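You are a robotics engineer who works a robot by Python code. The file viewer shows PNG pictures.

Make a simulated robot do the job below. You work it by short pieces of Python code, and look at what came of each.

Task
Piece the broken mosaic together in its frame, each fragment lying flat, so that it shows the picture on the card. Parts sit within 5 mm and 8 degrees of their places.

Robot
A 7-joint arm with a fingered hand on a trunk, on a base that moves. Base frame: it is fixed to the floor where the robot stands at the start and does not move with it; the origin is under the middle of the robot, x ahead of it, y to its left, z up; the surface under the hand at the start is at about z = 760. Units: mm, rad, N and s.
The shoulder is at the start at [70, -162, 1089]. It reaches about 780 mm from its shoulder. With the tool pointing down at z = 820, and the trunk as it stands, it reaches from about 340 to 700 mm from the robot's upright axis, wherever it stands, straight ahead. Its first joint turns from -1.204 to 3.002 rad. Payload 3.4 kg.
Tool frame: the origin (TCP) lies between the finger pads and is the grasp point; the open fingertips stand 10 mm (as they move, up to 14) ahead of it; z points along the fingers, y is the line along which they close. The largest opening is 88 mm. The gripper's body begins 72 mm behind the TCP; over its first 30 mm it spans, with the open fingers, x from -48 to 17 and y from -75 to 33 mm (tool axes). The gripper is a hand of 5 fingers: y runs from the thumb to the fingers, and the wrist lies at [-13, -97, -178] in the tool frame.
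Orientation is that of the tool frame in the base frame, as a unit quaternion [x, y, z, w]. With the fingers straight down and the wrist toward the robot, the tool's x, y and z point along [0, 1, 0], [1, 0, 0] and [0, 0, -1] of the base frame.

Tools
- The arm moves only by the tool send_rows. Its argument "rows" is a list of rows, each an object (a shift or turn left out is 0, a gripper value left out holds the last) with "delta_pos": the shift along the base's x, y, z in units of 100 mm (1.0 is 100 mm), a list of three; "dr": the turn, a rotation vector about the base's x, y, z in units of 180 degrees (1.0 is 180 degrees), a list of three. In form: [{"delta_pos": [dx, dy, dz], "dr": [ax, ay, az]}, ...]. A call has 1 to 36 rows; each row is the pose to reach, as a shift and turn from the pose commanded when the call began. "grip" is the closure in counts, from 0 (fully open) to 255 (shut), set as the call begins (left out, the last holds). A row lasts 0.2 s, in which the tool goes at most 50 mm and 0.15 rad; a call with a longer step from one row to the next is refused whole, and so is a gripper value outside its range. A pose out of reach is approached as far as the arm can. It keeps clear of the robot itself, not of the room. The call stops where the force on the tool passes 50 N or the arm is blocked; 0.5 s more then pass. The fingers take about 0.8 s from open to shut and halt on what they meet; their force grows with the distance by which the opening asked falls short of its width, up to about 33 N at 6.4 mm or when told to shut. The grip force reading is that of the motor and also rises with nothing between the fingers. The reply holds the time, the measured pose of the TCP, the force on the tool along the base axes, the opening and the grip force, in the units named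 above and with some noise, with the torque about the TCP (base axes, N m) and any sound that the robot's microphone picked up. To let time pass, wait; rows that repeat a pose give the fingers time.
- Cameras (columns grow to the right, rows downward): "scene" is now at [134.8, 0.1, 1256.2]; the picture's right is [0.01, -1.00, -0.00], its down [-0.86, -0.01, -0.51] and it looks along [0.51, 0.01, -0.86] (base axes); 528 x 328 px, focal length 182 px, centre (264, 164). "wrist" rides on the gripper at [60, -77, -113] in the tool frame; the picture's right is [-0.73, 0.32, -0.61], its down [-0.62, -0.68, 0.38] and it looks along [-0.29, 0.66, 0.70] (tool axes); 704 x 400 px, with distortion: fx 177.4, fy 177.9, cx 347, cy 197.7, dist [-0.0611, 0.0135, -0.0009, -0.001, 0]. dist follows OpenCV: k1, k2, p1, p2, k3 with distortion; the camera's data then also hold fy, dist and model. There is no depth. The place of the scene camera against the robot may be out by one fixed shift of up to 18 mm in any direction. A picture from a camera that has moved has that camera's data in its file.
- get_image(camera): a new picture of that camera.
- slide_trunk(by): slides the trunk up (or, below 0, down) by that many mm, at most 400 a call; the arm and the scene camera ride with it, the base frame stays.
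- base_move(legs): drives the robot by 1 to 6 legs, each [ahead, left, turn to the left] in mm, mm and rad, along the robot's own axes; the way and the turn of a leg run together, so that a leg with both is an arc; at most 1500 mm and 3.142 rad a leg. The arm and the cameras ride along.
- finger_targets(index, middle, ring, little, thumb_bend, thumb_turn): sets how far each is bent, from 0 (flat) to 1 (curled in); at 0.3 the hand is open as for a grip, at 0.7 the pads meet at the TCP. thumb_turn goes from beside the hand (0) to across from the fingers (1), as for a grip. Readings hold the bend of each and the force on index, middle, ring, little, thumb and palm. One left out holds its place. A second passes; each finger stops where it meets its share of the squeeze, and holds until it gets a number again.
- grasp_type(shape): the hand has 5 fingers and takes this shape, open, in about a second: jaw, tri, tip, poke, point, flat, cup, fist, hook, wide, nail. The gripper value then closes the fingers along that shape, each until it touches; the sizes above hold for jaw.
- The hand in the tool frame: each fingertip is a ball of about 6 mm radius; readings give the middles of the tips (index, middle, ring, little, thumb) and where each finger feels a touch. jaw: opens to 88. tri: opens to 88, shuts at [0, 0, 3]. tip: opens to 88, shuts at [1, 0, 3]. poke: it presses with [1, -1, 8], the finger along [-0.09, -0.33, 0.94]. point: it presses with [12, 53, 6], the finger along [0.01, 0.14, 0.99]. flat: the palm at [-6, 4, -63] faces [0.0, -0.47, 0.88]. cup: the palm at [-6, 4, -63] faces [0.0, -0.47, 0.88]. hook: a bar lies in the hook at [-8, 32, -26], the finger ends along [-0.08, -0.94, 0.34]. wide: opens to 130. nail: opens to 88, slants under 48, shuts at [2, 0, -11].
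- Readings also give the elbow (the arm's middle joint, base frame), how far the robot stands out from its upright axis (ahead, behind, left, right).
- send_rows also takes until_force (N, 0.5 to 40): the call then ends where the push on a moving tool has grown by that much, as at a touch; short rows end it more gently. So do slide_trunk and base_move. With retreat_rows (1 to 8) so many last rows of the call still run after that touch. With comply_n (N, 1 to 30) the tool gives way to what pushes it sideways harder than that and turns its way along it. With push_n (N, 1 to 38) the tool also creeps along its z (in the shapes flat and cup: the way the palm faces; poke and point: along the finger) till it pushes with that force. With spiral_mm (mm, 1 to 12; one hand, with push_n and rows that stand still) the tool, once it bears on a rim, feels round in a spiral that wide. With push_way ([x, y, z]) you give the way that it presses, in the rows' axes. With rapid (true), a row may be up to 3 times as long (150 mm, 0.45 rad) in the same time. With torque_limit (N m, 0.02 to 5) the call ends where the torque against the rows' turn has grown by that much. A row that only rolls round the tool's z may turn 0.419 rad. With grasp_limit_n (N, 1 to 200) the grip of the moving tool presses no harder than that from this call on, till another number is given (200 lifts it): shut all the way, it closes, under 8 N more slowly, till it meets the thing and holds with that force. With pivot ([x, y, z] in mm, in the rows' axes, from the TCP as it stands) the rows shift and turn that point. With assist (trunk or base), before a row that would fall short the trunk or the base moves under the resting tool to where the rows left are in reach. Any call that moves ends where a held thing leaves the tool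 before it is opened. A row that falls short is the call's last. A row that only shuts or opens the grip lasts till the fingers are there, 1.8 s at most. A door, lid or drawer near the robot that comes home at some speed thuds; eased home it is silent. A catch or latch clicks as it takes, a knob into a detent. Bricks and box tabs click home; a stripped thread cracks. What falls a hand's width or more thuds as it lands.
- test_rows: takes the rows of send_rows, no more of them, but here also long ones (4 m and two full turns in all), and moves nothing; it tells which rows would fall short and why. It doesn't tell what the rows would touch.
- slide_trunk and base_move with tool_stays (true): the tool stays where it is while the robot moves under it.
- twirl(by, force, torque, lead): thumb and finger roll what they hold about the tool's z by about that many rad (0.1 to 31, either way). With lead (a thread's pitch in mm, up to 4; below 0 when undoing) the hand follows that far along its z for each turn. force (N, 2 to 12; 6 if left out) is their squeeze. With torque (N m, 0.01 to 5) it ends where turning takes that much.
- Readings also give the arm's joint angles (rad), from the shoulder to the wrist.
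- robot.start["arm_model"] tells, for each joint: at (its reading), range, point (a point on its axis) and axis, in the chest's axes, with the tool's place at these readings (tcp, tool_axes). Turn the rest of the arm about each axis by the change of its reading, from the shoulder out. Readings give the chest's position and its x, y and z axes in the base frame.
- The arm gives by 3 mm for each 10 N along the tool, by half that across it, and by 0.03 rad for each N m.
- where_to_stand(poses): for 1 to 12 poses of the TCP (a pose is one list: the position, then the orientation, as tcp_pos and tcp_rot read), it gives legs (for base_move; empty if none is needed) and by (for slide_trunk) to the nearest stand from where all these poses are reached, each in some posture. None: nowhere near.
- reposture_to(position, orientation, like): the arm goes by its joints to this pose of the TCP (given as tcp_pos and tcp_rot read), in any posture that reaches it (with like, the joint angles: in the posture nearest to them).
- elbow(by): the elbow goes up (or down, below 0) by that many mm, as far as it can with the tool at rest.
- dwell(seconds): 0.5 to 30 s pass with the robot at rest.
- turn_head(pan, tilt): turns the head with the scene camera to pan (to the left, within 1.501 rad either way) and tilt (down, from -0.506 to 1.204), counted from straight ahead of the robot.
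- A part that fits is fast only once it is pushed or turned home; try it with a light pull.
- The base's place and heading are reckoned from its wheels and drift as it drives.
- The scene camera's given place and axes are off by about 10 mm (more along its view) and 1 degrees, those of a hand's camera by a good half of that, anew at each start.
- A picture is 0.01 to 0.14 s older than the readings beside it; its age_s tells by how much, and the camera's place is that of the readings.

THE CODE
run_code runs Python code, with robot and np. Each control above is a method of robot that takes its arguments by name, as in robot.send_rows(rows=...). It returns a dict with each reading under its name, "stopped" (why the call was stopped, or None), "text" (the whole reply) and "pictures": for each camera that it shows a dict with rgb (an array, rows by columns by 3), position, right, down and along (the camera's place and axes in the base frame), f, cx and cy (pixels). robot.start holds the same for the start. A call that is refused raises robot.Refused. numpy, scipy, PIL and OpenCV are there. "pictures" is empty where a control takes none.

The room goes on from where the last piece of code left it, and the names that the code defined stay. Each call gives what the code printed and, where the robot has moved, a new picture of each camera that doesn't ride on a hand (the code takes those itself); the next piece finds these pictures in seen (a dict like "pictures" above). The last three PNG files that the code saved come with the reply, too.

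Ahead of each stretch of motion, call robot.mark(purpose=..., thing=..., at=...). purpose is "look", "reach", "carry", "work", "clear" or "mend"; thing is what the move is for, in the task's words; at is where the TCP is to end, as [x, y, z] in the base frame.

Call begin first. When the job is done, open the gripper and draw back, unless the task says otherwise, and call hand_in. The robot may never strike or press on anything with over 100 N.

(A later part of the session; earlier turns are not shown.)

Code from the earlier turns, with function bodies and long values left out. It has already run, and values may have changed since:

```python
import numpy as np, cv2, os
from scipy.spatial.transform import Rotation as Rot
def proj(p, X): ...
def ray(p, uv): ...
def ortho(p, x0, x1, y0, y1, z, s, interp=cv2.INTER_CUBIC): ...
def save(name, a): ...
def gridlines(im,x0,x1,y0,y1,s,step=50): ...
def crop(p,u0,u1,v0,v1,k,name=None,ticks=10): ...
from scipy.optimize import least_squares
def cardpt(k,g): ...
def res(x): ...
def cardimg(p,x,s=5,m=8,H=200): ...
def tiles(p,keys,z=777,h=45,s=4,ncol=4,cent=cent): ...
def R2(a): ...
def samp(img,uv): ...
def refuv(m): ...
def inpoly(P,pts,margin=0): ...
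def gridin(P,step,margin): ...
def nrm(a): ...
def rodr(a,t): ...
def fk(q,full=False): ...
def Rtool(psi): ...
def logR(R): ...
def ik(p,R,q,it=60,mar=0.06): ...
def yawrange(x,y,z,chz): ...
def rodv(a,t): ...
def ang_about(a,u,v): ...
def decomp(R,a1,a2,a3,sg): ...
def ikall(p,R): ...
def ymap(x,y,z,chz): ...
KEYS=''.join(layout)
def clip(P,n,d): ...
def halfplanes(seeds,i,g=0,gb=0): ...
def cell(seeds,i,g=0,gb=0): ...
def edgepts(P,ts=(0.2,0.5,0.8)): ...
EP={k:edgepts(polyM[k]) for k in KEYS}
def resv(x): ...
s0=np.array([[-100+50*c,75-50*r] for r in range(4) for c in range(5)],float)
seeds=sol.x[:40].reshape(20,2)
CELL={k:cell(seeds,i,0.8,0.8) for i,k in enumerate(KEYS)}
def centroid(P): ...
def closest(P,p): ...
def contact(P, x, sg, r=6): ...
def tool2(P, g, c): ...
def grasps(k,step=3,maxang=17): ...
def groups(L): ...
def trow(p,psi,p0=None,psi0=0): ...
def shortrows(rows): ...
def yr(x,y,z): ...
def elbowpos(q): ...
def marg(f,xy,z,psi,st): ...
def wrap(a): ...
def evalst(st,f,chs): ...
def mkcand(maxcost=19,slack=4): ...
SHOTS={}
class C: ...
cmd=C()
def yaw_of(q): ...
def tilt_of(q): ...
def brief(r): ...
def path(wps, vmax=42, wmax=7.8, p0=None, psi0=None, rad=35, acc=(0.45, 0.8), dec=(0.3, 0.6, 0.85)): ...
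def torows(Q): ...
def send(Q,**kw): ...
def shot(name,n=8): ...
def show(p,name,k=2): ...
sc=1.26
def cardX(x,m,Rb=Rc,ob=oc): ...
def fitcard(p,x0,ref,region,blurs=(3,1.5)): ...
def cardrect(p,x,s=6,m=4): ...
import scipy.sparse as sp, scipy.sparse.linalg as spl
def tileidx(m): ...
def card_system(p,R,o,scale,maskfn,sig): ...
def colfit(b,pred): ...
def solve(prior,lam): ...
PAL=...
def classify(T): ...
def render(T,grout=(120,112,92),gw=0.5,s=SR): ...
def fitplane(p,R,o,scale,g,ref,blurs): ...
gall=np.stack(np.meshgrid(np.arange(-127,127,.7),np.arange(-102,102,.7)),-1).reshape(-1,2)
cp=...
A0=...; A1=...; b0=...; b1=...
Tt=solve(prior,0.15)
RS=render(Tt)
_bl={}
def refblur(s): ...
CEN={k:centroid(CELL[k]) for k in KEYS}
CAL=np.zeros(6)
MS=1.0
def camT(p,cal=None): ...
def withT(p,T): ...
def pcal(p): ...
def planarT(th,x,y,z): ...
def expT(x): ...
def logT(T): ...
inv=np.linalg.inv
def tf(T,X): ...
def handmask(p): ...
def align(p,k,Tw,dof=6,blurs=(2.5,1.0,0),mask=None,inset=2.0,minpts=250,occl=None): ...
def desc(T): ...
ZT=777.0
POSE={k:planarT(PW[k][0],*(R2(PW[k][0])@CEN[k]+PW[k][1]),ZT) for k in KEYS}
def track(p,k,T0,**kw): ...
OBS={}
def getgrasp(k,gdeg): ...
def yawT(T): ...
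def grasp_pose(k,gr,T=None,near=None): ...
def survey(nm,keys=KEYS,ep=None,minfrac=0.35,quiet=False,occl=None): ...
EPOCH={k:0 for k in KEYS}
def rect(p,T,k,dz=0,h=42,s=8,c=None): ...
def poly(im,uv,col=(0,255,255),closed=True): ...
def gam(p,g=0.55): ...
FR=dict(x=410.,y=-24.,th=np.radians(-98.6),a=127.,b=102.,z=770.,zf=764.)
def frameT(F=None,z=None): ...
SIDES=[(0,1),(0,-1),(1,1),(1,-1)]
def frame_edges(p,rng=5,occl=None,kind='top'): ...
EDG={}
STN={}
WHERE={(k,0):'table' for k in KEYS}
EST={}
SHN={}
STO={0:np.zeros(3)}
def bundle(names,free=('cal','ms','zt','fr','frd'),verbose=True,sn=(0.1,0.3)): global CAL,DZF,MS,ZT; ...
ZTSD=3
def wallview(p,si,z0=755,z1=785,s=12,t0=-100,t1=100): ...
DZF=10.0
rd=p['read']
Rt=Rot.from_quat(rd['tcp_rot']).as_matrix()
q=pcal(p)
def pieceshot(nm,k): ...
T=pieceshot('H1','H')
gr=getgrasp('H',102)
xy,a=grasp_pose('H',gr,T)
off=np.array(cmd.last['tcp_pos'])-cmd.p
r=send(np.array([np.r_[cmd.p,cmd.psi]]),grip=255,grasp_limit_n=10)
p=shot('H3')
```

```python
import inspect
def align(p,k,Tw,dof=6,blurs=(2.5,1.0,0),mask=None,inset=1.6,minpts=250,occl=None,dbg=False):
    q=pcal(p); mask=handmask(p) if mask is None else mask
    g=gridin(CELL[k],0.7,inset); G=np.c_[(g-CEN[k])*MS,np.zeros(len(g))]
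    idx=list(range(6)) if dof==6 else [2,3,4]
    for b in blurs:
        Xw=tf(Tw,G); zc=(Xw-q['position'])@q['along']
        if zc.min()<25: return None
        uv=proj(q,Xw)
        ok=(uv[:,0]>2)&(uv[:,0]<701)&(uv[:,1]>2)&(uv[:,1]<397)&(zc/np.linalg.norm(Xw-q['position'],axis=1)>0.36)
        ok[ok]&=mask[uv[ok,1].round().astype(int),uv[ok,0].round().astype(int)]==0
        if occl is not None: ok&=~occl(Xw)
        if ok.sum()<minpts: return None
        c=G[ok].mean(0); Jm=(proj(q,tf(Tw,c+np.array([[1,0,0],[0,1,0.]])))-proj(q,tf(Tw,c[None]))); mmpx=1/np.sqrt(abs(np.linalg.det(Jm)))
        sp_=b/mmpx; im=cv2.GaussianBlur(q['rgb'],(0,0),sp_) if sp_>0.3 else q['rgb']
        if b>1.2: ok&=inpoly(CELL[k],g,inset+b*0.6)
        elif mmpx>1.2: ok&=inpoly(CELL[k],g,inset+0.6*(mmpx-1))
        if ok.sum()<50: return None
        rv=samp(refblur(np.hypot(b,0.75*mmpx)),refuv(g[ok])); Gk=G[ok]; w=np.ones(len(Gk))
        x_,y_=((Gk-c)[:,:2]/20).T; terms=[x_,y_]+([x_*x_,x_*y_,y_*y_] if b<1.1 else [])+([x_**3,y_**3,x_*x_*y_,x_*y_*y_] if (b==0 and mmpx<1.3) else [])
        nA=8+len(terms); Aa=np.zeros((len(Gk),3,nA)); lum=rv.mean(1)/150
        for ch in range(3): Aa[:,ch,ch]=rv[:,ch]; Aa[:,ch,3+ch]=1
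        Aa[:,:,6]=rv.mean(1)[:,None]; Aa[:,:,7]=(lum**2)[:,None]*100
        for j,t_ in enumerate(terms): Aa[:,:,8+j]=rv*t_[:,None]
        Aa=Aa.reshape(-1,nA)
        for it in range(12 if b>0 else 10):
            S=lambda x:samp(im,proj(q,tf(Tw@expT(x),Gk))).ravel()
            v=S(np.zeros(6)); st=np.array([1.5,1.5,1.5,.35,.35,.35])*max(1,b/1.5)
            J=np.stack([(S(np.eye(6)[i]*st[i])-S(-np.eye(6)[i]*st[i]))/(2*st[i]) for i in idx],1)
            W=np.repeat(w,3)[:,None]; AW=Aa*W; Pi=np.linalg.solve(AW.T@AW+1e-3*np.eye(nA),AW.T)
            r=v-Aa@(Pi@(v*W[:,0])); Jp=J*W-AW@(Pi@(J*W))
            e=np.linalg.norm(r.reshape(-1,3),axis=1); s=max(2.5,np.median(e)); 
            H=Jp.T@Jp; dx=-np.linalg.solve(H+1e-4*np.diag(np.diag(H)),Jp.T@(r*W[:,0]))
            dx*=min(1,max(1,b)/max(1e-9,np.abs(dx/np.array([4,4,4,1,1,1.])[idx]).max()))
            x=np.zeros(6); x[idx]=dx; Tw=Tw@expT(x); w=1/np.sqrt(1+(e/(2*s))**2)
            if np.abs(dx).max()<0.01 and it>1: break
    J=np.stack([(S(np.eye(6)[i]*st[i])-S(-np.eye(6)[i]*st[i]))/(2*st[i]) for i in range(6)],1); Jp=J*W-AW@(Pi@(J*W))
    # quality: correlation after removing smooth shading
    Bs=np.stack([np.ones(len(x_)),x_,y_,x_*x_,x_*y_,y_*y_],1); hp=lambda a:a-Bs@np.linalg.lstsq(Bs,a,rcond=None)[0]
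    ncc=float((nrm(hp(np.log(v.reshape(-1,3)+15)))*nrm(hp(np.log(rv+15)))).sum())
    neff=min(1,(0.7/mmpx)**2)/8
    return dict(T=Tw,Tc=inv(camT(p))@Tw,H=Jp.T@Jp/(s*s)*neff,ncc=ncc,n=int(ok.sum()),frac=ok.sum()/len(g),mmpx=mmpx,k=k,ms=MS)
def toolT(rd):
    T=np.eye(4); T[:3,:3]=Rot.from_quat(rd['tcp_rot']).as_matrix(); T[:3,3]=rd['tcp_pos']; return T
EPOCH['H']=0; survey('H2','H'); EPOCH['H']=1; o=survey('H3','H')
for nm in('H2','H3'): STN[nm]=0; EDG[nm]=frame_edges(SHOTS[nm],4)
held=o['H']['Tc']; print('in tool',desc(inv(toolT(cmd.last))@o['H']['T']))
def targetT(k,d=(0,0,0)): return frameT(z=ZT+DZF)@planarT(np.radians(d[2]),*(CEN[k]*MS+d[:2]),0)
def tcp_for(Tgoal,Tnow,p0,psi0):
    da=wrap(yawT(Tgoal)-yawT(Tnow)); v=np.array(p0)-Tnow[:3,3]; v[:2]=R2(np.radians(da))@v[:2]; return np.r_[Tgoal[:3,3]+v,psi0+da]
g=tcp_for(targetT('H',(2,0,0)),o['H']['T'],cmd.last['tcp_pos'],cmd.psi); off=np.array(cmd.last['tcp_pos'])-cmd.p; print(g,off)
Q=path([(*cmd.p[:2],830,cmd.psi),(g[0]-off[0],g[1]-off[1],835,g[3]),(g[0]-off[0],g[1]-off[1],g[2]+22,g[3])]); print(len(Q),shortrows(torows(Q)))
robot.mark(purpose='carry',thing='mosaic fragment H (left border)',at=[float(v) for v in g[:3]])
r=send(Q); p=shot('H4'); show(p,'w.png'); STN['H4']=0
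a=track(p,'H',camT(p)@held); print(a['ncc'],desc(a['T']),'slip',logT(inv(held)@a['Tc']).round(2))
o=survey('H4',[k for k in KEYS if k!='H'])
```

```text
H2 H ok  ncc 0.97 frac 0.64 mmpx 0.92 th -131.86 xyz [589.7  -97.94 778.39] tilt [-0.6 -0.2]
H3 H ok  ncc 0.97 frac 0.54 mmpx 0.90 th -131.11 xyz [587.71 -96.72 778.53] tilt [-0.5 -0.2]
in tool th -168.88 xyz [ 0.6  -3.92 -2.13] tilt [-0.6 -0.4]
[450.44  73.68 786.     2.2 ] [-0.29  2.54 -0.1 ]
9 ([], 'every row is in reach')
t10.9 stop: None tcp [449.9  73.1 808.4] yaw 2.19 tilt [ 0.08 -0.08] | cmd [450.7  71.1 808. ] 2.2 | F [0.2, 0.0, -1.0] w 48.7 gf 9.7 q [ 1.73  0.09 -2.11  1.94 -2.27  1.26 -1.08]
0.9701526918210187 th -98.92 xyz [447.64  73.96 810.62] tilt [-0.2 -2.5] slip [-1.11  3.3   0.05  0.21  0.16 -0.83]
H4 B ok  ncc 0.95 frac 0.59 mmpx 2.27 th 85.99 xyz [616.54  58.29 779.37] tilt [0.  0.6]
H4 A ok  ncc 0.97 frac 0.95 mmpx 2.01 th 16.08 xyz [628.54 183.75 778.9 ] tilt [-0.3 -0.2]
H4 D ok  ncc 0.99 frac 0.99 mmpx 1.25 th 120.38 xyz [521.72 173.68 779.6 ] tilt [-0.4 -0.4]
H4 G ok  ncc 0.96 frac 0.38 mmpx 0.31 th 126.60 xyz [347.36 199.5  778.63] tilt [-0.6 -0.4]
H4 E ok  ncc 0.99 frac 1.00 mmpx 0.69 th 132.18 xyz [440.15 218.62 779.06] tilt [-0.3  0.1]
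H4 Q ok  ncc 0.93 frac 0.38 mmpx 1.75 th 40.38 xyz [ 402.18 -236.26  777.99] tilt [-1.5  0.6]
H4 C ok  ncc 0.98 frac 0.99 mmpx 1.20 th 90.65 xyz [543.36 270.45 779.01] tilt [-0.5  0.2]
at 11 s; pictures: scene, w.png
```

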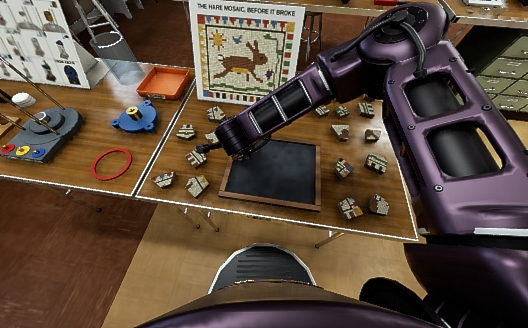

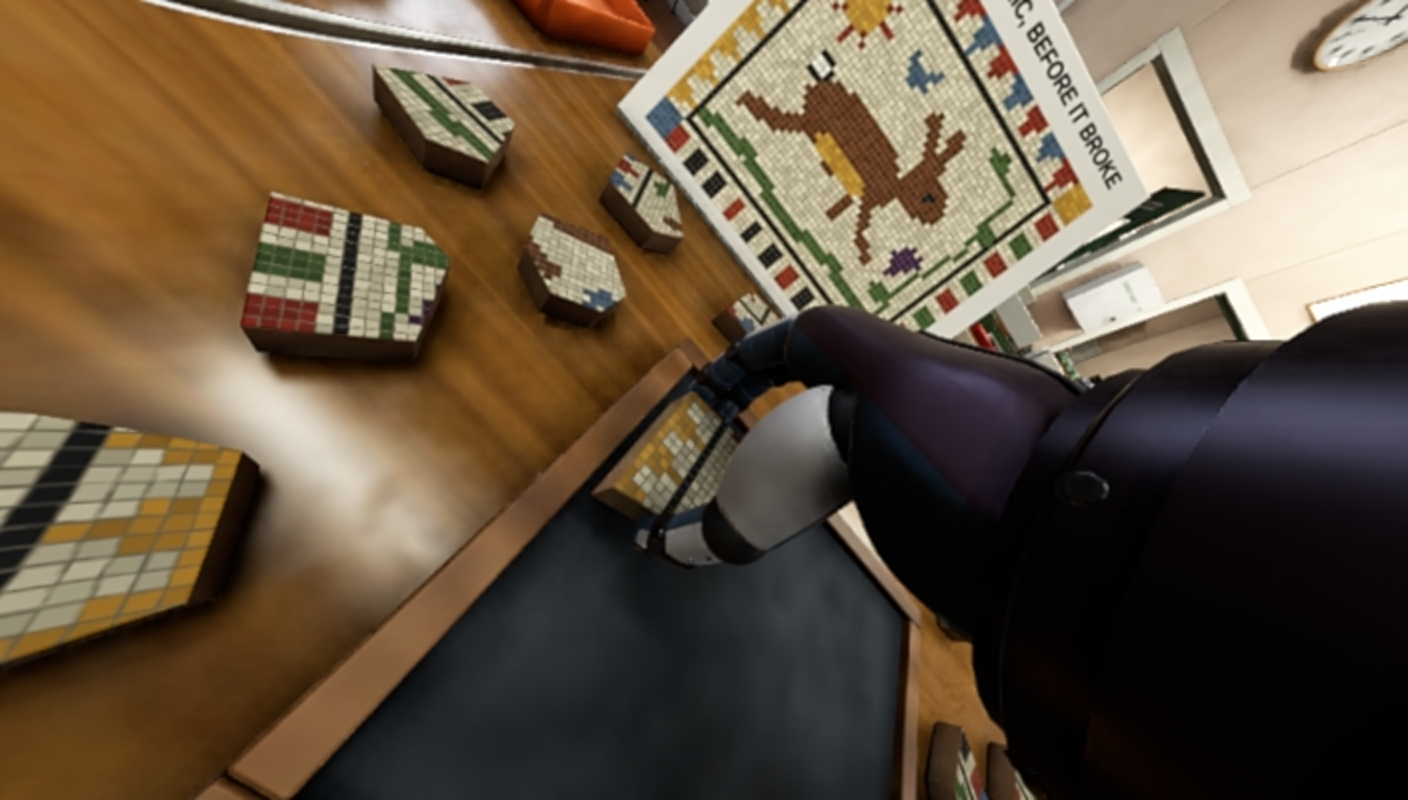

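```python
# improve the tile colours with this fuller view of the card
p=SHOTS['H4']; pq=pcal(p); hm=cv2.dilate(handmask(p),np.ones((7,7)))
uvg=proj(pq,(cp['H0'][0]).apply(np.c_[gall*sc,np.zeros(len(gall))])+cp['H0'][1]); okg=(uvg[:,1]>5)&(uvg[:,1]<390); okg[okg]&=hm[uvg[okg,1].astype(int),uvg[okg,0].astype(int)]==0
cp['H4']=fitplane(pq,*cp['H0'],sc,gall[okg],RS,(4,2,1.0))
A4,b4=card_system(pq,*cp['H4'],sc,lambda m,uv:hm[uv[:,1].astype(int),uv[:,0].astype(int)]==0,0.7)
A=sp.vstack([0.5*A0,A1,A4]).tocsr(); b=np.vstack([0.5*b0,b1,colfit(b4,A4@Tt)])
T2=solve(Tt,0.02); cl=classify(T2); prior=PAL[cl]; Tt=solve(prior,0.15); RS=render(Tt); _bl.clear(); save('rs.png',RS)
ZTSD=2
for nm in('H2','H3','H4'): EDG[nm]=frame_edges(SHOTS[nm],4)
_=bundle(list(SHOTS))
p=SHOTS['H1']; rd=p['read']; q=pcal(p); print([proj(q,tf(toolT(rd),np.array(rd['fingertips'][i]))).round(1) for i in (0,1,4)])
for nm in SHOTS: print(nm,SHN[nm].round(2))
```

```text
[ 0.41  0.29 -0.79 -0.55  2.41  0.88] 7.412072303077856
Traceback (most recent call last):
  File "code29", line 11, in <module>
    _=bundle(list(SHOTS))
  File "code25", line 72, in bundle
    r=f(x); J=np.zeros((len(r),len(ii)))
  File "code25", line 51, in f
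    Tp=inv(cam(x,n))@planarT(v[0]/100,v[1],v[2],z); Tp[:3,3]*=a['ms']/(x[ix['ms']][0]/100)
                                                              ~^^^^^^
KeyError: 'ms'
at 11 s; pictures: rs.png
```

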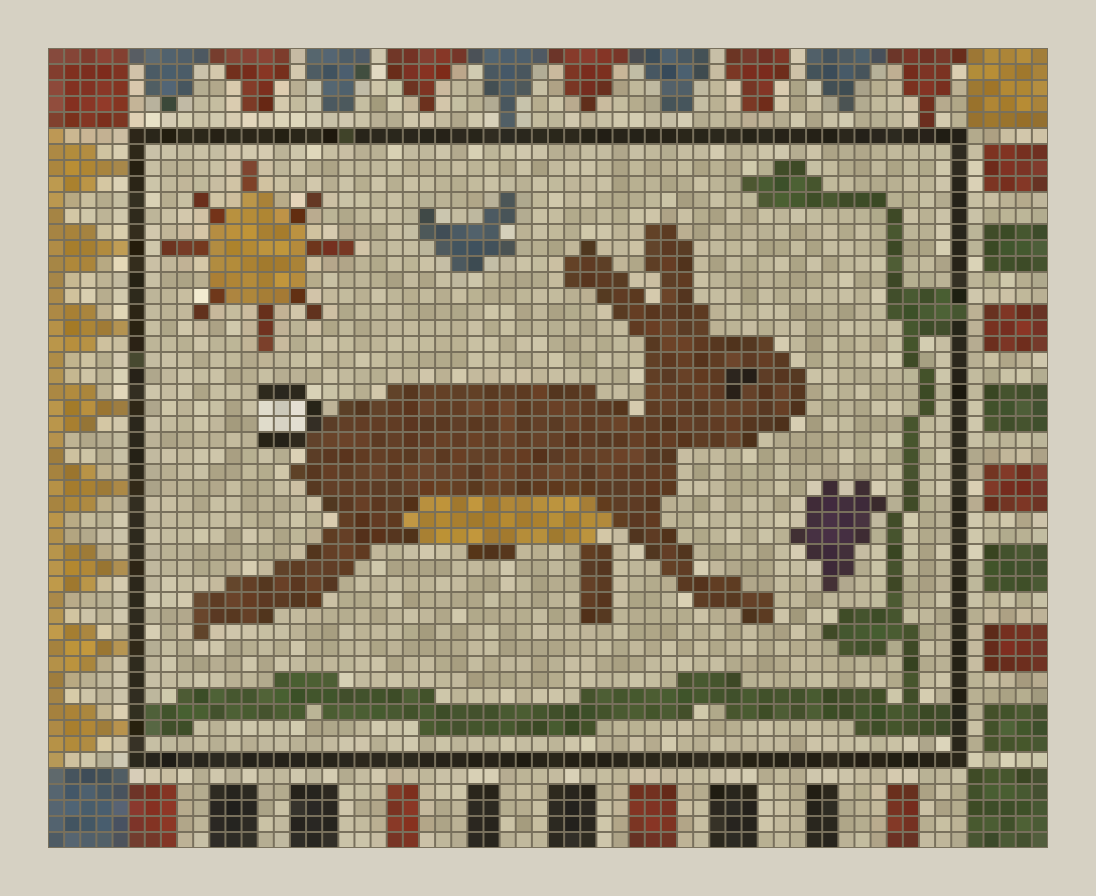

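```python
def prism_mask(p,k,T,m=None,grow=2.0):
    m=np.zeros((400,704),np.uint8) if m is None else m; q=pcal(p)
    P=(CELL[k]-CEN[k]); P=P+grow*P/np.linalg.norm(P,axis=1)[:,None]; P=edgepts(P,(0,.33,.66))
    X=tf(T,np.vstack([np.c_[P,np.zeros(len(P))],np.c_[P,np.full(len(P),-18)]])); d=X-q['position']
    ok=(d@q['along'])/np.linalg.norm(d,axis=1)>0.25
    if ok.sum()>=3: cv2.fillConvexPoly(m,cv2.convexHull(proj(q,X[ok]).round().astype(np.int32)),1)
    return m
_hm=handmask
def handmask(p):
    m=_hm(p)
    if p.get('extra') is not None: m=m|p['extra']
    return m
SHOTS['start']['extra']=cv2.fillPoly(np.zeros((400,704),np.uint8),[np.array([(300,310),(300,280),(370,215),(380,280)],np.int32)],1)
p=SHOTS['H4']; aH=track(p,'H',camT(p)@held); p['extra']=prism_mask(p,'H',aH['T'])
OBS.clear()
for nm in SHOTS:
    EPOCH['H']=1 if nm=='H3' else 0
    o=survey(nm,[k for k in KEYS if not(k=='H' and nm=='H4')],quiet=True); print(nm,' '.join('%s%.2f'%(k,a['ncc']) for k,a in o.items()))
    EDG[nm]=frame_edges(SHOTS[nm],4)
EPOCH['H']=1
_=bundle(list(SHOTS))
p=SHOTS['H1']; rd=p['read']; q=pcal(p); print([proj(q,tf(toolT(rd),np.array(rd['fingertips'][i]))).round(1) for i in (0,1,4)])
for nm in SHOTS: print(nm,SHN[nm].round(2),len(EDG[nm]))
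```

```text
start 
H0 B0.98 H0.98 I0.98 Q0.98
H1 B0.97 H0.94 O0.98 I0.98 R0.97
H2 B0.97 H0.97 I0.97
H3 B0.97 H0.97 I0.97
H4 B0.95 A0.97 D0.99 G0.98 E0.99 Q0.93 C0.98
cal [-0.65 -0.49 -0.14 -1.4  -0.17 -1.05] +- [0.39 0.25 0.46 2.03 1.54 2.34]
ms [99.93] +- [0.24]
zt [778.05] +- [1.79]
fr [-172.34  406.78  -22.13] +- [0.65 1.63 1.54]
frd [125.86 100.77 777.08] +- [0.29 0.23 1.82]
rms 0.81 worst [(('H4', 'Q'), 2.4), (('H0', 'Q'), 2.2), (('H0', 'H'), 1.6), (('H2', 'B'), 1.5), (('H3', 'B'), 1.3)]
shot noise rms [0.06 0.06 0.08 0.24 0.22 0.38]
[array([355.1, 191.2]), array([365.9, 200.7]), array([327.9, 276.5])]
start [-0.03  0.03 -0.02  0.07 -0.01 -0.09] 82
H0 [-0.11  0.02  0.05 -0.15  0.13  0.15] 44
H1 [ 0.02  0.08 -0.14  0.2   0.21 -0.74] 20
H2 [ 0.07 -0.05 -0.01  0.07 -0.3   0.1 ] 13
H3 [ 0.07 -0.09 -0.02  0.26 -0.29  0.03] 13
H4 [-0.01  0.    0.14 -0.46  0.26  0.54] 21
at 11 s; pictures: none, as the robot has not moved
```

```python
def survey(nm,keys=KEYS,minfrac=0.35,quiet=False,dmax=420):
    p=SHOTS[nm]; mk=handmask(p); out={}; bad=[]
    for k in keys:
        if np.linalg.norm(POSE[k][:3,3]-p['position'])>dmax: continue
        a=track(p,k,POSE[k],mask=mk)
        if a and a['frac']>minfrac:
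            good=a['ncc']>0.88 and np.linalg.norm(a['T'][:2,2])<0.12
            if not quiet: print(nm,k,'ok ' if good else 'BAD','ncc %.2f frac %.2f mmpx %.2f'%(a['ncc'],a['frac'],a['mmpx']),desc(a['T']))
            if good: OBS[(nm,k,EPOCH[k])]=a; out[k]=a
            else: bad.append('%s(%.2f,f%.2f)'%(k,a['ncc'],a['frac']))
    if quiet: print(nm,'seen',' '.join('%s%.2f'%(k,a['ncc']) for k,a in out.items()),('| rejected '+' '.join(bad)) if bad else '')
    return out
survey('start',[k for k in KEYS if k!='H'],quiet=True,dmax=720)
_=bundle(list(SHOTS))
cmd.t=np.zeros(2)
def Rof(psi,t): return Rot.from_rotvec(np.radians([t[0],t[1],0])).as_matrix()@Rtool(np.radians(psi))
def state(): return np.r_[cmd.p,cmd.psi,cmd.t]
def path(wps,vmax=42,wmax=7.8,s0=None,rad=35,acc=(0.45,0.8),dec=(0.3,0.6,0.85)):
    P=np.array([state() if s0 is None else s0]+[np.r_[np.array(w,float),np.zeros(6-len(w))] for w in wps])
    pts=[P[0]]
    for i in range(1,len(P)-1):
        a,b,c=P[i-1],P[i],P[i+1]
        fa=min(0.5,rad/max(1e-6,np.linalg.norm((b-a)[:3]))); fc=min(0.5,rad/max(1e-6,np.linalg.norm((c-b)[:3])))
        s_,e_=b+(a-b)*fa,b+(c-b)*fc
        pts+=[(1-t)**2*s_+2*t*(1-t)*b+t*t*e_ for t in np.linspace(0,1,12)]
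    pts=np.array(pts+[P[-1]]); d=np.diff(pts,axis=0)
    s=np.r_[0,np.cumsum(np.maximum(np.linalg.norm(d[:,:3],axis=1)/vmax,np.linalg.norm(d[:,3:],axis=1)/wmax)+1e-9)]
    n=1
    while True:
        w=np.ones(n)
        for i,a in enumerate(acc[:n]): w[i]=min(w[i],a)
        for i,a in enumerate(dec[:n]): w[-1-i]=min(w[-1-i],a)
        if w.sum()>=s[-1]: break
        n+=1
    ss=np.cumsum(w)/w.sum()*s[-1]
    return np.stack([np.interp(ss,s,pts[:,j]) for j in range(6)],1)
def torows(Q):
    R0_=Rof(cmd.psi,cmd.t); rows=[]
    for q in Q:
        q=np.r_[q,np.zeros(6-len(q))]; rv=Rot.from_matrix(Rof(q[3],q[4:])@R0_.T).as_rotvec()
        rows.append({'delta_pos':[float(v) for v in (q[:3]-cmd.p)/100],'dr':[float(v) for v in rv/np.pi]})
    return rows
def split(R,near):
    z=-R[:,2]; ax=np.cross([0,0,1],z); n=np.linalg.norm(ax); t=ax/max(n,1e-12)*np.arctan2(n,z[2])
    Rz=Rot.from_rotvec(-t).as_matrix()@R; psi=np.degrees(np.arctan2(Rz[1,1],Rz[0,1])); return near+wrap(psi-near),np.degrees(t[:2])
def send(Q,**kw):
    r=robot.send_rows(rows=torows(Q),**kw); q=Q[-1]
    cmd.p=np.array(q[:3],float); cmd.psi=float(q[3]); cmd.t=np.array(q[4:6],float)
    if r['stopped']:
        cmd.p=np.array(r['tcp_pos'],float); cmd.psi,cmd.t=split(toolT(r)[:3,:3],cmd.psi)
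    brief(r); return r
def camW(nm):
    s=STO.get(STN[nm],np.zeros(3)); return planarT(s[0]/100,s[1],s[2],0)@camT(SHOTS[nm])@expT(SHN.get(nm,np.zeros(6)))
def heldpose(nm,a):
    Tc=a['Tc'].copy(); Tc[:3,3]*=MS/a['ms']; return camW(nm)@Tc
def servo(Tnow,Tgoal,tiltgain=1.0):
    # new commanded state that brings the held piece from Tnow to Tgoal
    Tg=Tgoal.copy()
    if tiltgain<1:
        n=Tnow[:3,2]; Tg[:3,:3]=Rot.from_rotvec(np.cross([0,0,1],n)*(1-tiltgain)).as_matrix()@Tg[:3,:3]
    D=Tg@inv(Tnow); pm=np.array(cmd.last['tcp_pos']); psi,t=split(D[:3,:3]@Rof(cmd.psi,cmd.t),cmd.psi)
    return np.r_[cmd.p+tf(D,pm)-pm,psi,t]
def inframe(k,T):
    M=inv(frameT(z=ZT+DZF))@T; return 'd=(%.2f, %.2f) turn %.2f dz %.2f tilt %s'%(*(M[:2,3]-CEN[k]*MS),yawT(M),M[2,3],np.degrees(M[:2,2]).round(1))
def up(T,dz): T=T.copy(); T[2,3]+=dz; return T
p=SHOTS['H4']; aH=align(p,'H',camT(p)@aH['Tc'],6,(0,),mask=_hm(p)); Tn=heldpose('H4',aH); print(inframe('H',Tn))
g=servo(Tn,up(targetT('H',(1.0,0,0)),2.5)); print(g,state())
r=send(path([g],vmax=12),until_force=3)
p=shot('H5'); STN['H5']=0; aH=track(p,'H',camT(p)@aH['Tc']); p['extra']=prism_mask(p,'H',aH['T'])
survey('H5',[k for k in KEYS if k!='H'],quiet=True); EDG['H5']=frame_edges(p,3); _=bundle(list(SHOTS))
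Tn=heldpose('H5',aH); print(aH['ncc'],inframe('H',Tn),SHN['H5'].round(2))
crop(gam(p,0.7),255,395,160,300,8,'w.png')
```

```text
start seen B0.98 F0.98 A0.98 D0.99 O0.98 G0.99 P0.97 E0.99 Q0.97 C0.99 R0.98 | rejected N(-0.39,f0.67)
cal [-0.92 -0.38  0.19  0.6   0.92  0.81] +- [0.38 0.24 0.45 1.96 1.39 2.29]
ms [99.56] +- [0.12]
zt [778.15] +- [1.79]
fr [-172.74  406.5   -24.33] +- [0.64 1.57 1.41]
frd [125.57 100.74 776.86] +- [0.24 0.16 1.81]
rms 0.91 worst [(('H4', 'Q'), 2.7), (('start', 'F'), 2.2), (('H0', 'Q'), 1.8), (('H0', 'H'), 1.7), (('start', 'D'), 1.6)]
shot noise rms [0.07 0.06 0.1  0.21 0.28 0.58]
d=(1.79, 4.39) turn 0.05 dz 21.35 tilt [2.6 0.6]
[446.53  72.55 788.96   2.14  -2.66  -0.16] [450.73  71.14 808.     2.2    0.     0.  ]
t12.2 stop: None tcp [446.7  74.8 788.1] yaw 2.10 tilt [-0.11 -2.59] | cmd [446.5  72.5 789. ] 2.14 | F [-1.1, -0.2, -1.0] w 48.2 gf 10.0 q [ 1.7   0.04 -2.14  1.9  -2.28  1.28 -1.08]
H5 seen B0.91 A0.96 D0.99 E0.99 Q0.90 C0.97 
cal [-0.97 -0.34  0.28  1.91 -0.1   0.96] +- [0.37 0.23 0.43 1.89 1.28 2.24]
ms [99.57] +- [0.12]
zt [779.17] +- [1.75]
fr [-172.84  407.32  -25.17] +- [0.62 1.48 1.35]
frd [125.63 100.77 777.74] +- [0.22 0.15 1.77]
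rms 0.89 worst [(('H4', 'Q'), 2.7), (('start', 'F'), 2.2), (('H0', 'Q'), 1.8), (('H0', 'H'), 1.7), (('start', 'D'), 1.6)]
shot noise rms [0.07 0.06 0.1  0.17 0.44 0.53]
0.9749796594758104 d=(0.13, 0.22) turn 0.46 dz 2.63 tilt [-0.3  0.4] [ 0.01  0.01  0.12 -0.18 -0.73 -0.07]
at 12 s; pictures: scene, w.png
```

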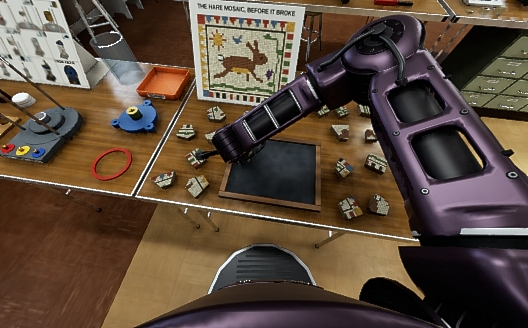

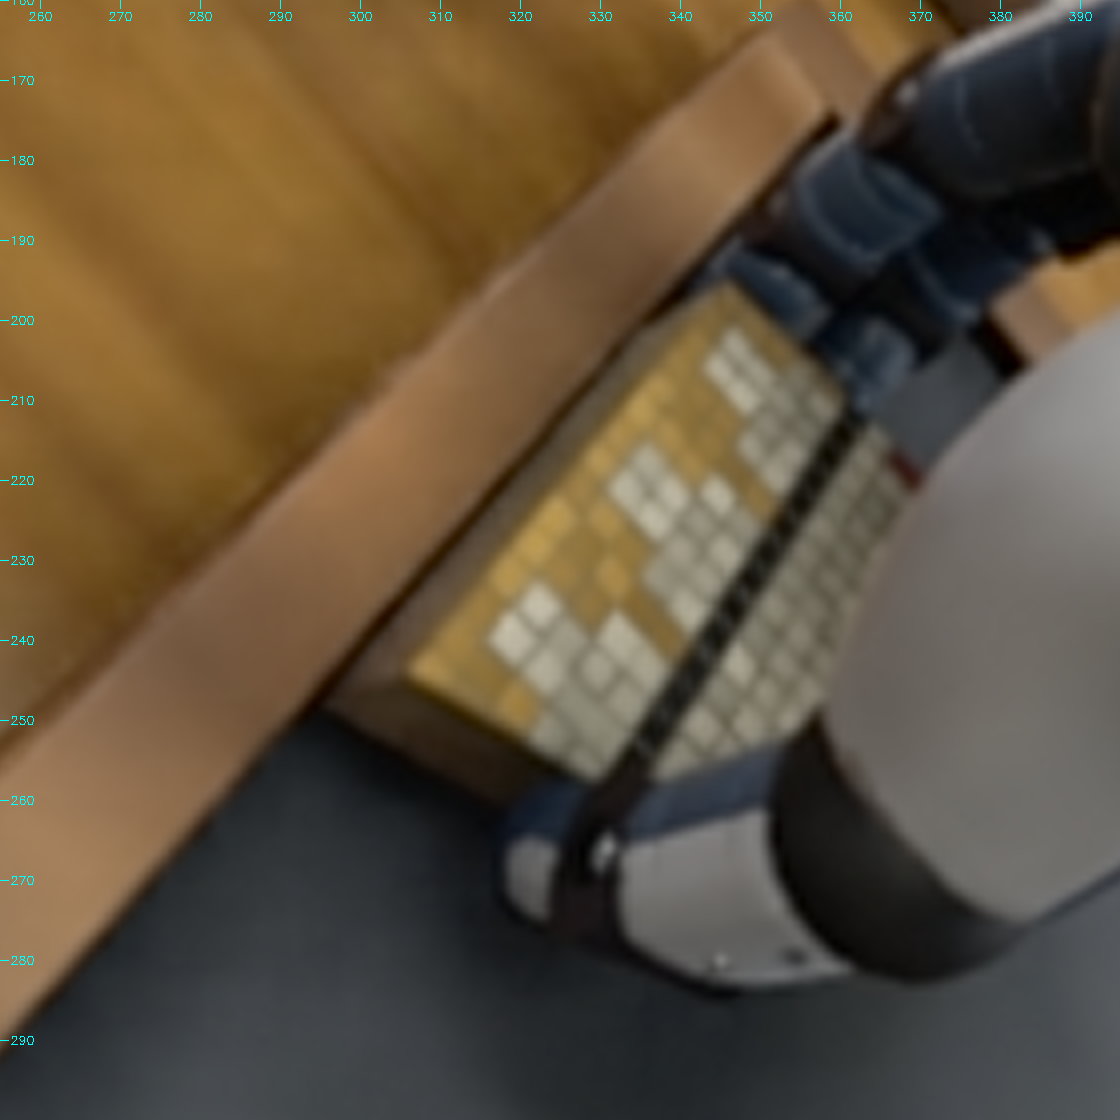

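```python
g=servo(Tn,up(targetT('H',(0,0,0)),0),0.0); g2=g.copy(); g2[2]-=3
Q=np.array([g*0.6+state()*0.4,g,(g+g2)/2,g2]); r=send(Q,until_force=2)
p=shot('H6'); STN['H6']=0; aH=track(p,'H',camT(p)@aH['Tc']); p['extra']=prism_mask(p,'H',aH['T'])
survey('H6',[k for k in KEYS if k!='H'],quiet=True); EDG['H6']=frame_edges(p,3); _=bundle(list(SHOTS),verbose=False)
Tn=heldpose('H6',aH); print(aH['ncc'],inframe('H',Tn),SHN['H6'].round(2)); print(r['text'])
```

```text
t13.3 stop: stopped in row 3: the force on the tool changed by as much as was asked; the commanded pose now lies on the row's line, as far along as the tool got tcp [448.3  75.7 788.8] yaw 1.63 tilt [ 0.28 -2.51] | cmd [448.3  75.7 788.8] 1.62 | F [0.7, -0.3, -1.1] w 48.1 gf 10.3 q [ 1.69  0.04 -2.14  1.9  -2.28  1.29 -1.07]
H6 seen B0.90 A0.97 D0.99 E0.98 Q0.90 C0.97 | rejected G(0.01,f0.39)
0.974189501976982 d=(0.26, -0.19) turn 0.42 dz 2.17 tilt [0.1 0.1] [ 0.04  0.15  0.02  0.65 -0.12  0.63]
time_s: 13.3
tcp_pos: [448.3, 75.7, 788.8]
tcp_rot: [0.697, 0.717, -0.014, 0.017]
contact_force: [0.7, -0.3, -1.1]
ft_torque: [0.04, 0.04, 0.01]
width: 48.1
grasp_force: 10.3
shape: tri
bend: [0.48, 0.49, 1.0, 1.0, 0.49, 1.0]
finger forces: [5.0, 4.8, 0.1, 0.1, 9.9, 0.0]
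fingertips: [[5.9, 29.9, 2.6], [-7.3, 30.9, 3.3], [-22.0, -4.6, -55.1], [-30.3, -4.8, -59.0], [-1.1, -33.0, 3.1]]
touch: [[8.2, 27.0, 2.7], [-7.4, 26.3, 3.6], -, -, [0.2, -28.7, 2.1]]
joint angles: [1.691, 0.04, -2.138, 1.897, -2.285, 1.29, -1.066]
elbow: [379.0, -149.2, 1108.2]
joints allow a turn about the tool's z of: [1.222, -1.222]
trunk travel left (down, up): [-573.0, 367.0]
robot x, y, heading: [0.6, 1.4, 0.004]
stands out: [504.0, 261.0, 261.0, 261.0]
chest position: [1.5, -0.6, 1086.8]
chest axes: [[1.0, 0.0, -0.001], [0.0, 1.0, 0.0006], [0.001, -0.0006, 1.0]]
head pan, tilt: [0.012, 1.04]
stopped in row 3: the force on the tool changed by as much as was asked; the commanded pose now lies on the row's line, as far along as the tool got
at 13 s; pictures: scene
```

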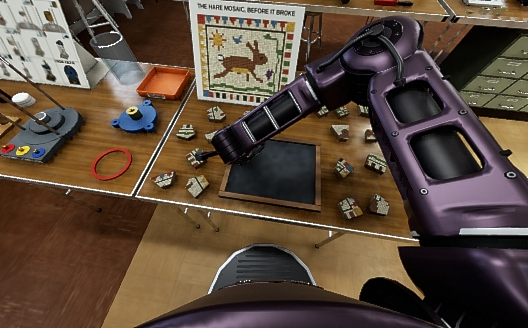

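```python
g=state(); g[2]-=1.2
r=send(np.array([g,g,g])); print(r.get('mean force'))
p=shot('H7'); STN['H7']=0; aH=track(p,'H',camT(p)@aH['Tc']); p['extra']=prism_mask(p,'H',aH['T'])
survey('H7',[k for k in KEYS if k!='H'],quiet=True); EDG['H7']=frame_edges(p,3); _=bundle(list(SHOTS),verbose=False,sn=(0.1,0.5))
Tn=heldpose('H7',aH); print(aH['ncc'],inframe('H',Tn),SHN['H7'].round(2))
for nm in('H5','H6','H7'): print(nm,camW(nm)[:3,3].round(2),camT(SHOTS[nm])[:3,3].round(2))
print([np.round(robot.get_image(camera='wrist')['pictures']['wrist']['position'],2) for i in range(4)])
```

```text
t14.0 stop: None tcp [448.3  75.3 788.5] yaw 1.71 tilt [ 0.28 -2.51] | cmd [448.3  75.7 787.6] 1.62 | F [-0.3, -0.1, 3.1] w 49.2 gf 9.9 q [ 1.69  0.04 -2.14  1.9  -2.29  1.29 -1.06]
[0.65, 0.08, 2.35]
H7 seen B0.89 A0.97 D0.99 E0.98 Q0.90 C0.97 
0.9744354349999076 d=(0.19, -0.29) turn 0.36 dz 2.24 tilt [0.2 0.3] [ 0.04  0.11  0.    0.54 -0.21  0.63]
H5 [368.1  134.82 898.37] [368.04 133.79 898.21]
H6 [367.22 135.51 897.46] [366.53 135.98 897.41]
H7 [366.97 135.05 897.1 ] [366.23 135.48 897.11]
[array([365.5, 137.6, 897.5]), array([365.5, 137.6, 897.5]), array([365.5, 137.6, 897.5]), array([365.5, 137.6, 897.5])]
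at 14 s; pictures: scene
```

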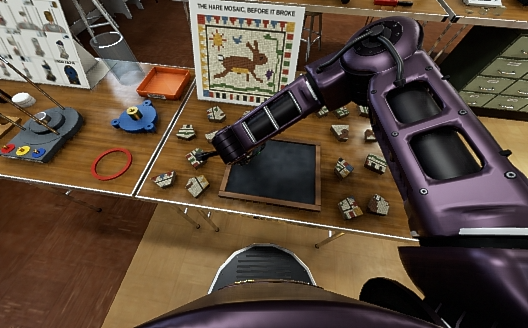

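```python
DZF=12.0
def gripfor(w): return int(np.clip(round((87.5-w)/0.343),0,255))
robot.mark(purpose='clear',thing='mosaic fragment H (left border)',at=[float(cmd.p[0]),float(cmd.p[1]),830.])
r=send(np.array([state()]),grip=gripfor(64))
EPOCH['H']=2; WHERE[('H',2)]='frame'; POSE['H']=Tn
p=shot('H8'); STN['H8']=0; o=survey('H8',quiet=True); p['extra']=prism_mask(p,'H',Tn); EDG['H8']=frame_edges(p,3); p['extra']=None
_=bundle(list(SHOTS),free=('cal','ms','zt','fr','frd','dzf'),sn=(0.1,0.5))
print(inframe('H',heldpose('H8',o['H'])),'|',inframe('H',POSE['H']))
```

```text
t15.4 stop: None tcp [446.   74.7 786.1] yaw 1.71 tilt [ 0.28 -2.51] | cmd [448.3  75.7 787.6] 1.62 | F [0.0, -0.3, -0.2] w 65.6 gf 0.1 q [ 1.69  0.04 -2.14  1.9  -2.29  1.29 -1.06]
H8 seen B0.89 A0.96 H0.97 D0.99 E0.98 Q0.90 C0.97 
cal [-0.79 -0.37  0.12  0.93  1.24  0.84] +- [0.38 0.23 0.42 1.94 1.42 2.28]
ms [99.52] +- [0.18]
zt [778.32] +- [1.76]
fr [-172.61  406.16  -25.05] +- [0.62 1.54 1.45]
frd [125.6  100.79 776.76] +- [0.27 0.2  1.77]
dzf [11.99] +- [0.25]
rms 0.85 worst [(('H8', 'Q'), 2.8), (('H4', 'Q'), 2.6), (('start', 'F'), 2.2), (('H0', 'Q'), 1.8), (('start', 'D'), 1.7)]
shot noise rms [0.05 0.09 0.09 0.53 0.47 0.59]
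d=(0.22, -0.25) turn 0.36 dz 0.10 tilt [0.1 0.2] | d=(0.27, -0.14) turn 0.41 dz 0.00 tilt [0. 0.]
at 15 s; pictures: scene
```

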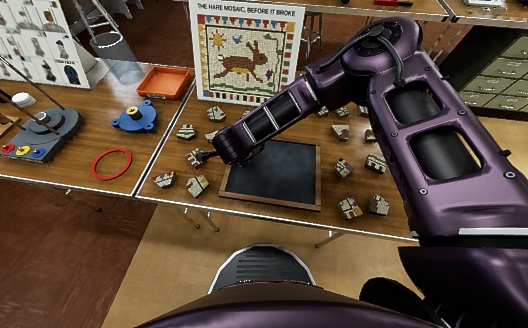

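```python
from scipy.ndimage import gaussian_filter1d as g1
CREAM=np.r_[cl[:-1]==0,False]
EPTS={}
def piece_edges(nm,k,a,rng=3.0):
    p=SHOTS[nm]; q=withT(p,np.eye(4)); mk=cv2.dilate(_hm(p),np.ones((7,7))); L=np.ascontiguousarray(p['rgb'][...,2]*0.6+p['rgb'][...,1]*0.4); P=CELL[k]; out=[]
    ds=np.arange(-rng-2,rng+2.01,0.1)
    for i in range(len(P)):
        A_,B_=P[i],P[(i+1)%len(P)]; Ln=np.linalg.norm(B_-A_); e=(B_-A_)/Ln; n=np.array([e[1],-e[0]])
        if n@(A_-CEN[k])<0: n=-n
        for t in np.arange(4,Ln-3.9,2.5):
            M=A_+e*(t+np.linspace(-1.2,1.2,5))[:,None,None]+n*ds[None,:,None]
            if not CREAM[tileidx(M[:,(ds>-3.5)&(ds<0.3)])].all(): continue
            X=tf(a['Tc'],np.concatenate([(M-CEN[k])*a['ms'],np.zeros(M.shape[:2]+(1,))],-1))
            if (X[...,2]/np.linalg.norm(X,axis=-1)).min()<0.38: continue
            uv=proj(q,X)
            if uv[...,0].min()<3 or uv[...,0].max()>700 or uv[...,1].min()<3 or uv[...,1].max()>396: continue
            if mk[uv[...,1].round().astype(int),uv[...,0].round().astype(int)].any(): continue
            ee=uv[-1,50]-uv[0,50]; ee/=np.linalg.norm(ee); dn=(uv[2,-1]-uv[2,0])/(ds[-1]-ds[0]); pxmm=abs(ee[0]*dn[1]-ee[1]*dn[0])
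            if pxmm<0.5: continue
            pr=samp(L,uv).mean(0); g=-g1(pr,max(0.4,0.5/pxmm)/0.1,order=1,mode='nearest'); g[abs(ds)>rng]=0; j=g.argmax()
            if pr[:15].mean()-pr[-10:].mean()<45 or abs(ds[j])>rng-0.15: continue
            out.append((*M[2,j],pxmm))
    return np.array(out).reshape(-1,3)
def refit_cells():
    global seeds,GAP
    for key,a in OBS.items():
        if key not in EPTS and a['mmpx']<2.2 and WHERE[key[1:]]=='table': EPTS[key]=piece_edges(key[0],key[1],a)
    E={k:np.vstack([np.zeros((0,3))]+[v for key,v in EPTS.items() if key[1]==k]) for k in KEYS}
    def f(x):
        s=x[:40].reshape(20,2); o=[]
        for i,k in enumerate(KEYS):
            N,D=halfplanes(s,i,x[40],x[41]); 
            if len(E[k]): o+=list((E[k][:,:2]@N.T-D).max(1)/np.hypot(0.25,0.3/E[k][:,2]))
            N,D=halfplanes(s,i,0.3,0.1); o+=list((EP[k]@N.T-D).max(1)*(0.6 if k in 'ABCDEFG' else 0.25))
        return np.r_[o,0.01*(x[:40]-s0.ravel())]
    sol=least_squares(f,np.r_[seeds.ravel(),0.5,0.5],loss='cauchy',f_scale=1.5); new=sol.x[:40].reshape(20,2)
    sh=[max(closest(cell(new,i),v)[0] for v in cell(seeds,i)) for i in range(20)]
    seeds=new; GAP=sol.x[40:]; print('inset inner/border',GAP.round(2),'pts',{k:len(v) for k,v in E.items() if len(v)},'max shift %.1f'%max(sh))
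    for i,k in enumerate(KEYS): CELL[k]=cell(seeds,i,0.5,0.5)
refit_cells()
# anisotropy test with an affine grid fit on the closest views
for key,a in OBS.items():
    if a['mmpx']<0.8:
        nm,k,e=key; print(key,'mmpx %.2f'%a['mmpx'],desc(heldpose(nm,a)))
for nm in('H7','H8'): print(nm,camW(nm)[:3,3].round(2),camT(SHOTS[nm])[:3,3].round(2))
im,f=rect(SHOTS['H4'],camT(SHOTS['H4'])@OBS[('H4','E',0)]['Tc'],'E',h=36,s=10); poly(im,f(CELL['E']))
im2,f=rect(SHOTS['H4'],camT(SHOTS['H4'])@OBS[('H4','G',0)]['Tc'],'G',h=36,s=10); poly(im2,f(CELL['G']))
im3,f=rect(SHOTS['H4'],camT(SHOTS['H4'])@OBS[('H4','D',0)]['Tc'],'D',h=36,s=10); poly(im3,f(CELL['D']))
im4,f=rect(SHOTS['H4'],camT(SHOTS['H4'])@OBS[('H4','Q',0)]['Tc'],'Q',h=36,s=10); poly(im4,f(CELL['Q']))
save('r.png',np.vstack([np.hstack([im,im2]),np.hstack([im3,im4])]))
```

```text
inset inner/border [0.3  0.47] pts {'B': 12, 'F': 20, 'A': 10, 'H': 26, 'D': 111, 'G': 21, 'E': 83, 'Q': 5, 'C': 115, 'R': 5} max shift 3.0
('H1', 'B', 0) mmpx 0.43 th 86.10 xyz [613.82  53.37 778.46] tilt [-0.3 -0. ]
('H2', 'B', 0) mmpx 0.33 th 85.96 xyz [614.08  53.64 777.99] tilt [-0.7  0.2]
('H3', 'B', 0) mmpx 0.33 th 85.97 xyz [614.04  53.58 778.05] tilt [-0.7  0.2]
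('H4', 'G', 0) mmpx 0.31 th 126.69 xyz [346.55 193.45 778.24] tilt [-0.4 -0.5]
('H4', 'E', 0) mmpx 0.69 th 132.28 xyz [438.99 212.68 778.29] tilt [-0.1  0. ]
('H5', 'E', 0) mmpx 0.62 th 132.28 xyz [438.94 212.64 778.35] tilt [-0.1  0.1]
('H6', 'E', 0) mmpx 0.61 th 132.29 xyz [438.93 212.65 778.37] tilt [-0.1  0. ]
('H7', 'E', 0) mmpx 0.61 th 132.28 xyz [438.92 212.63 778.39] tilt [-0.1  0. ]
('H8', 'E', 0) mmpx 0.61 th 132.26 xyz [438.94 212.66 778.34] tilt [-0.1  0.1]
H7 [366.29 135.3  897.2 ] [365.55 135.89 897.08]
H8 [366.31 135.36 896.1 ] [366.25 134.69 896.98]
at 15 s; pictures: r.png
```

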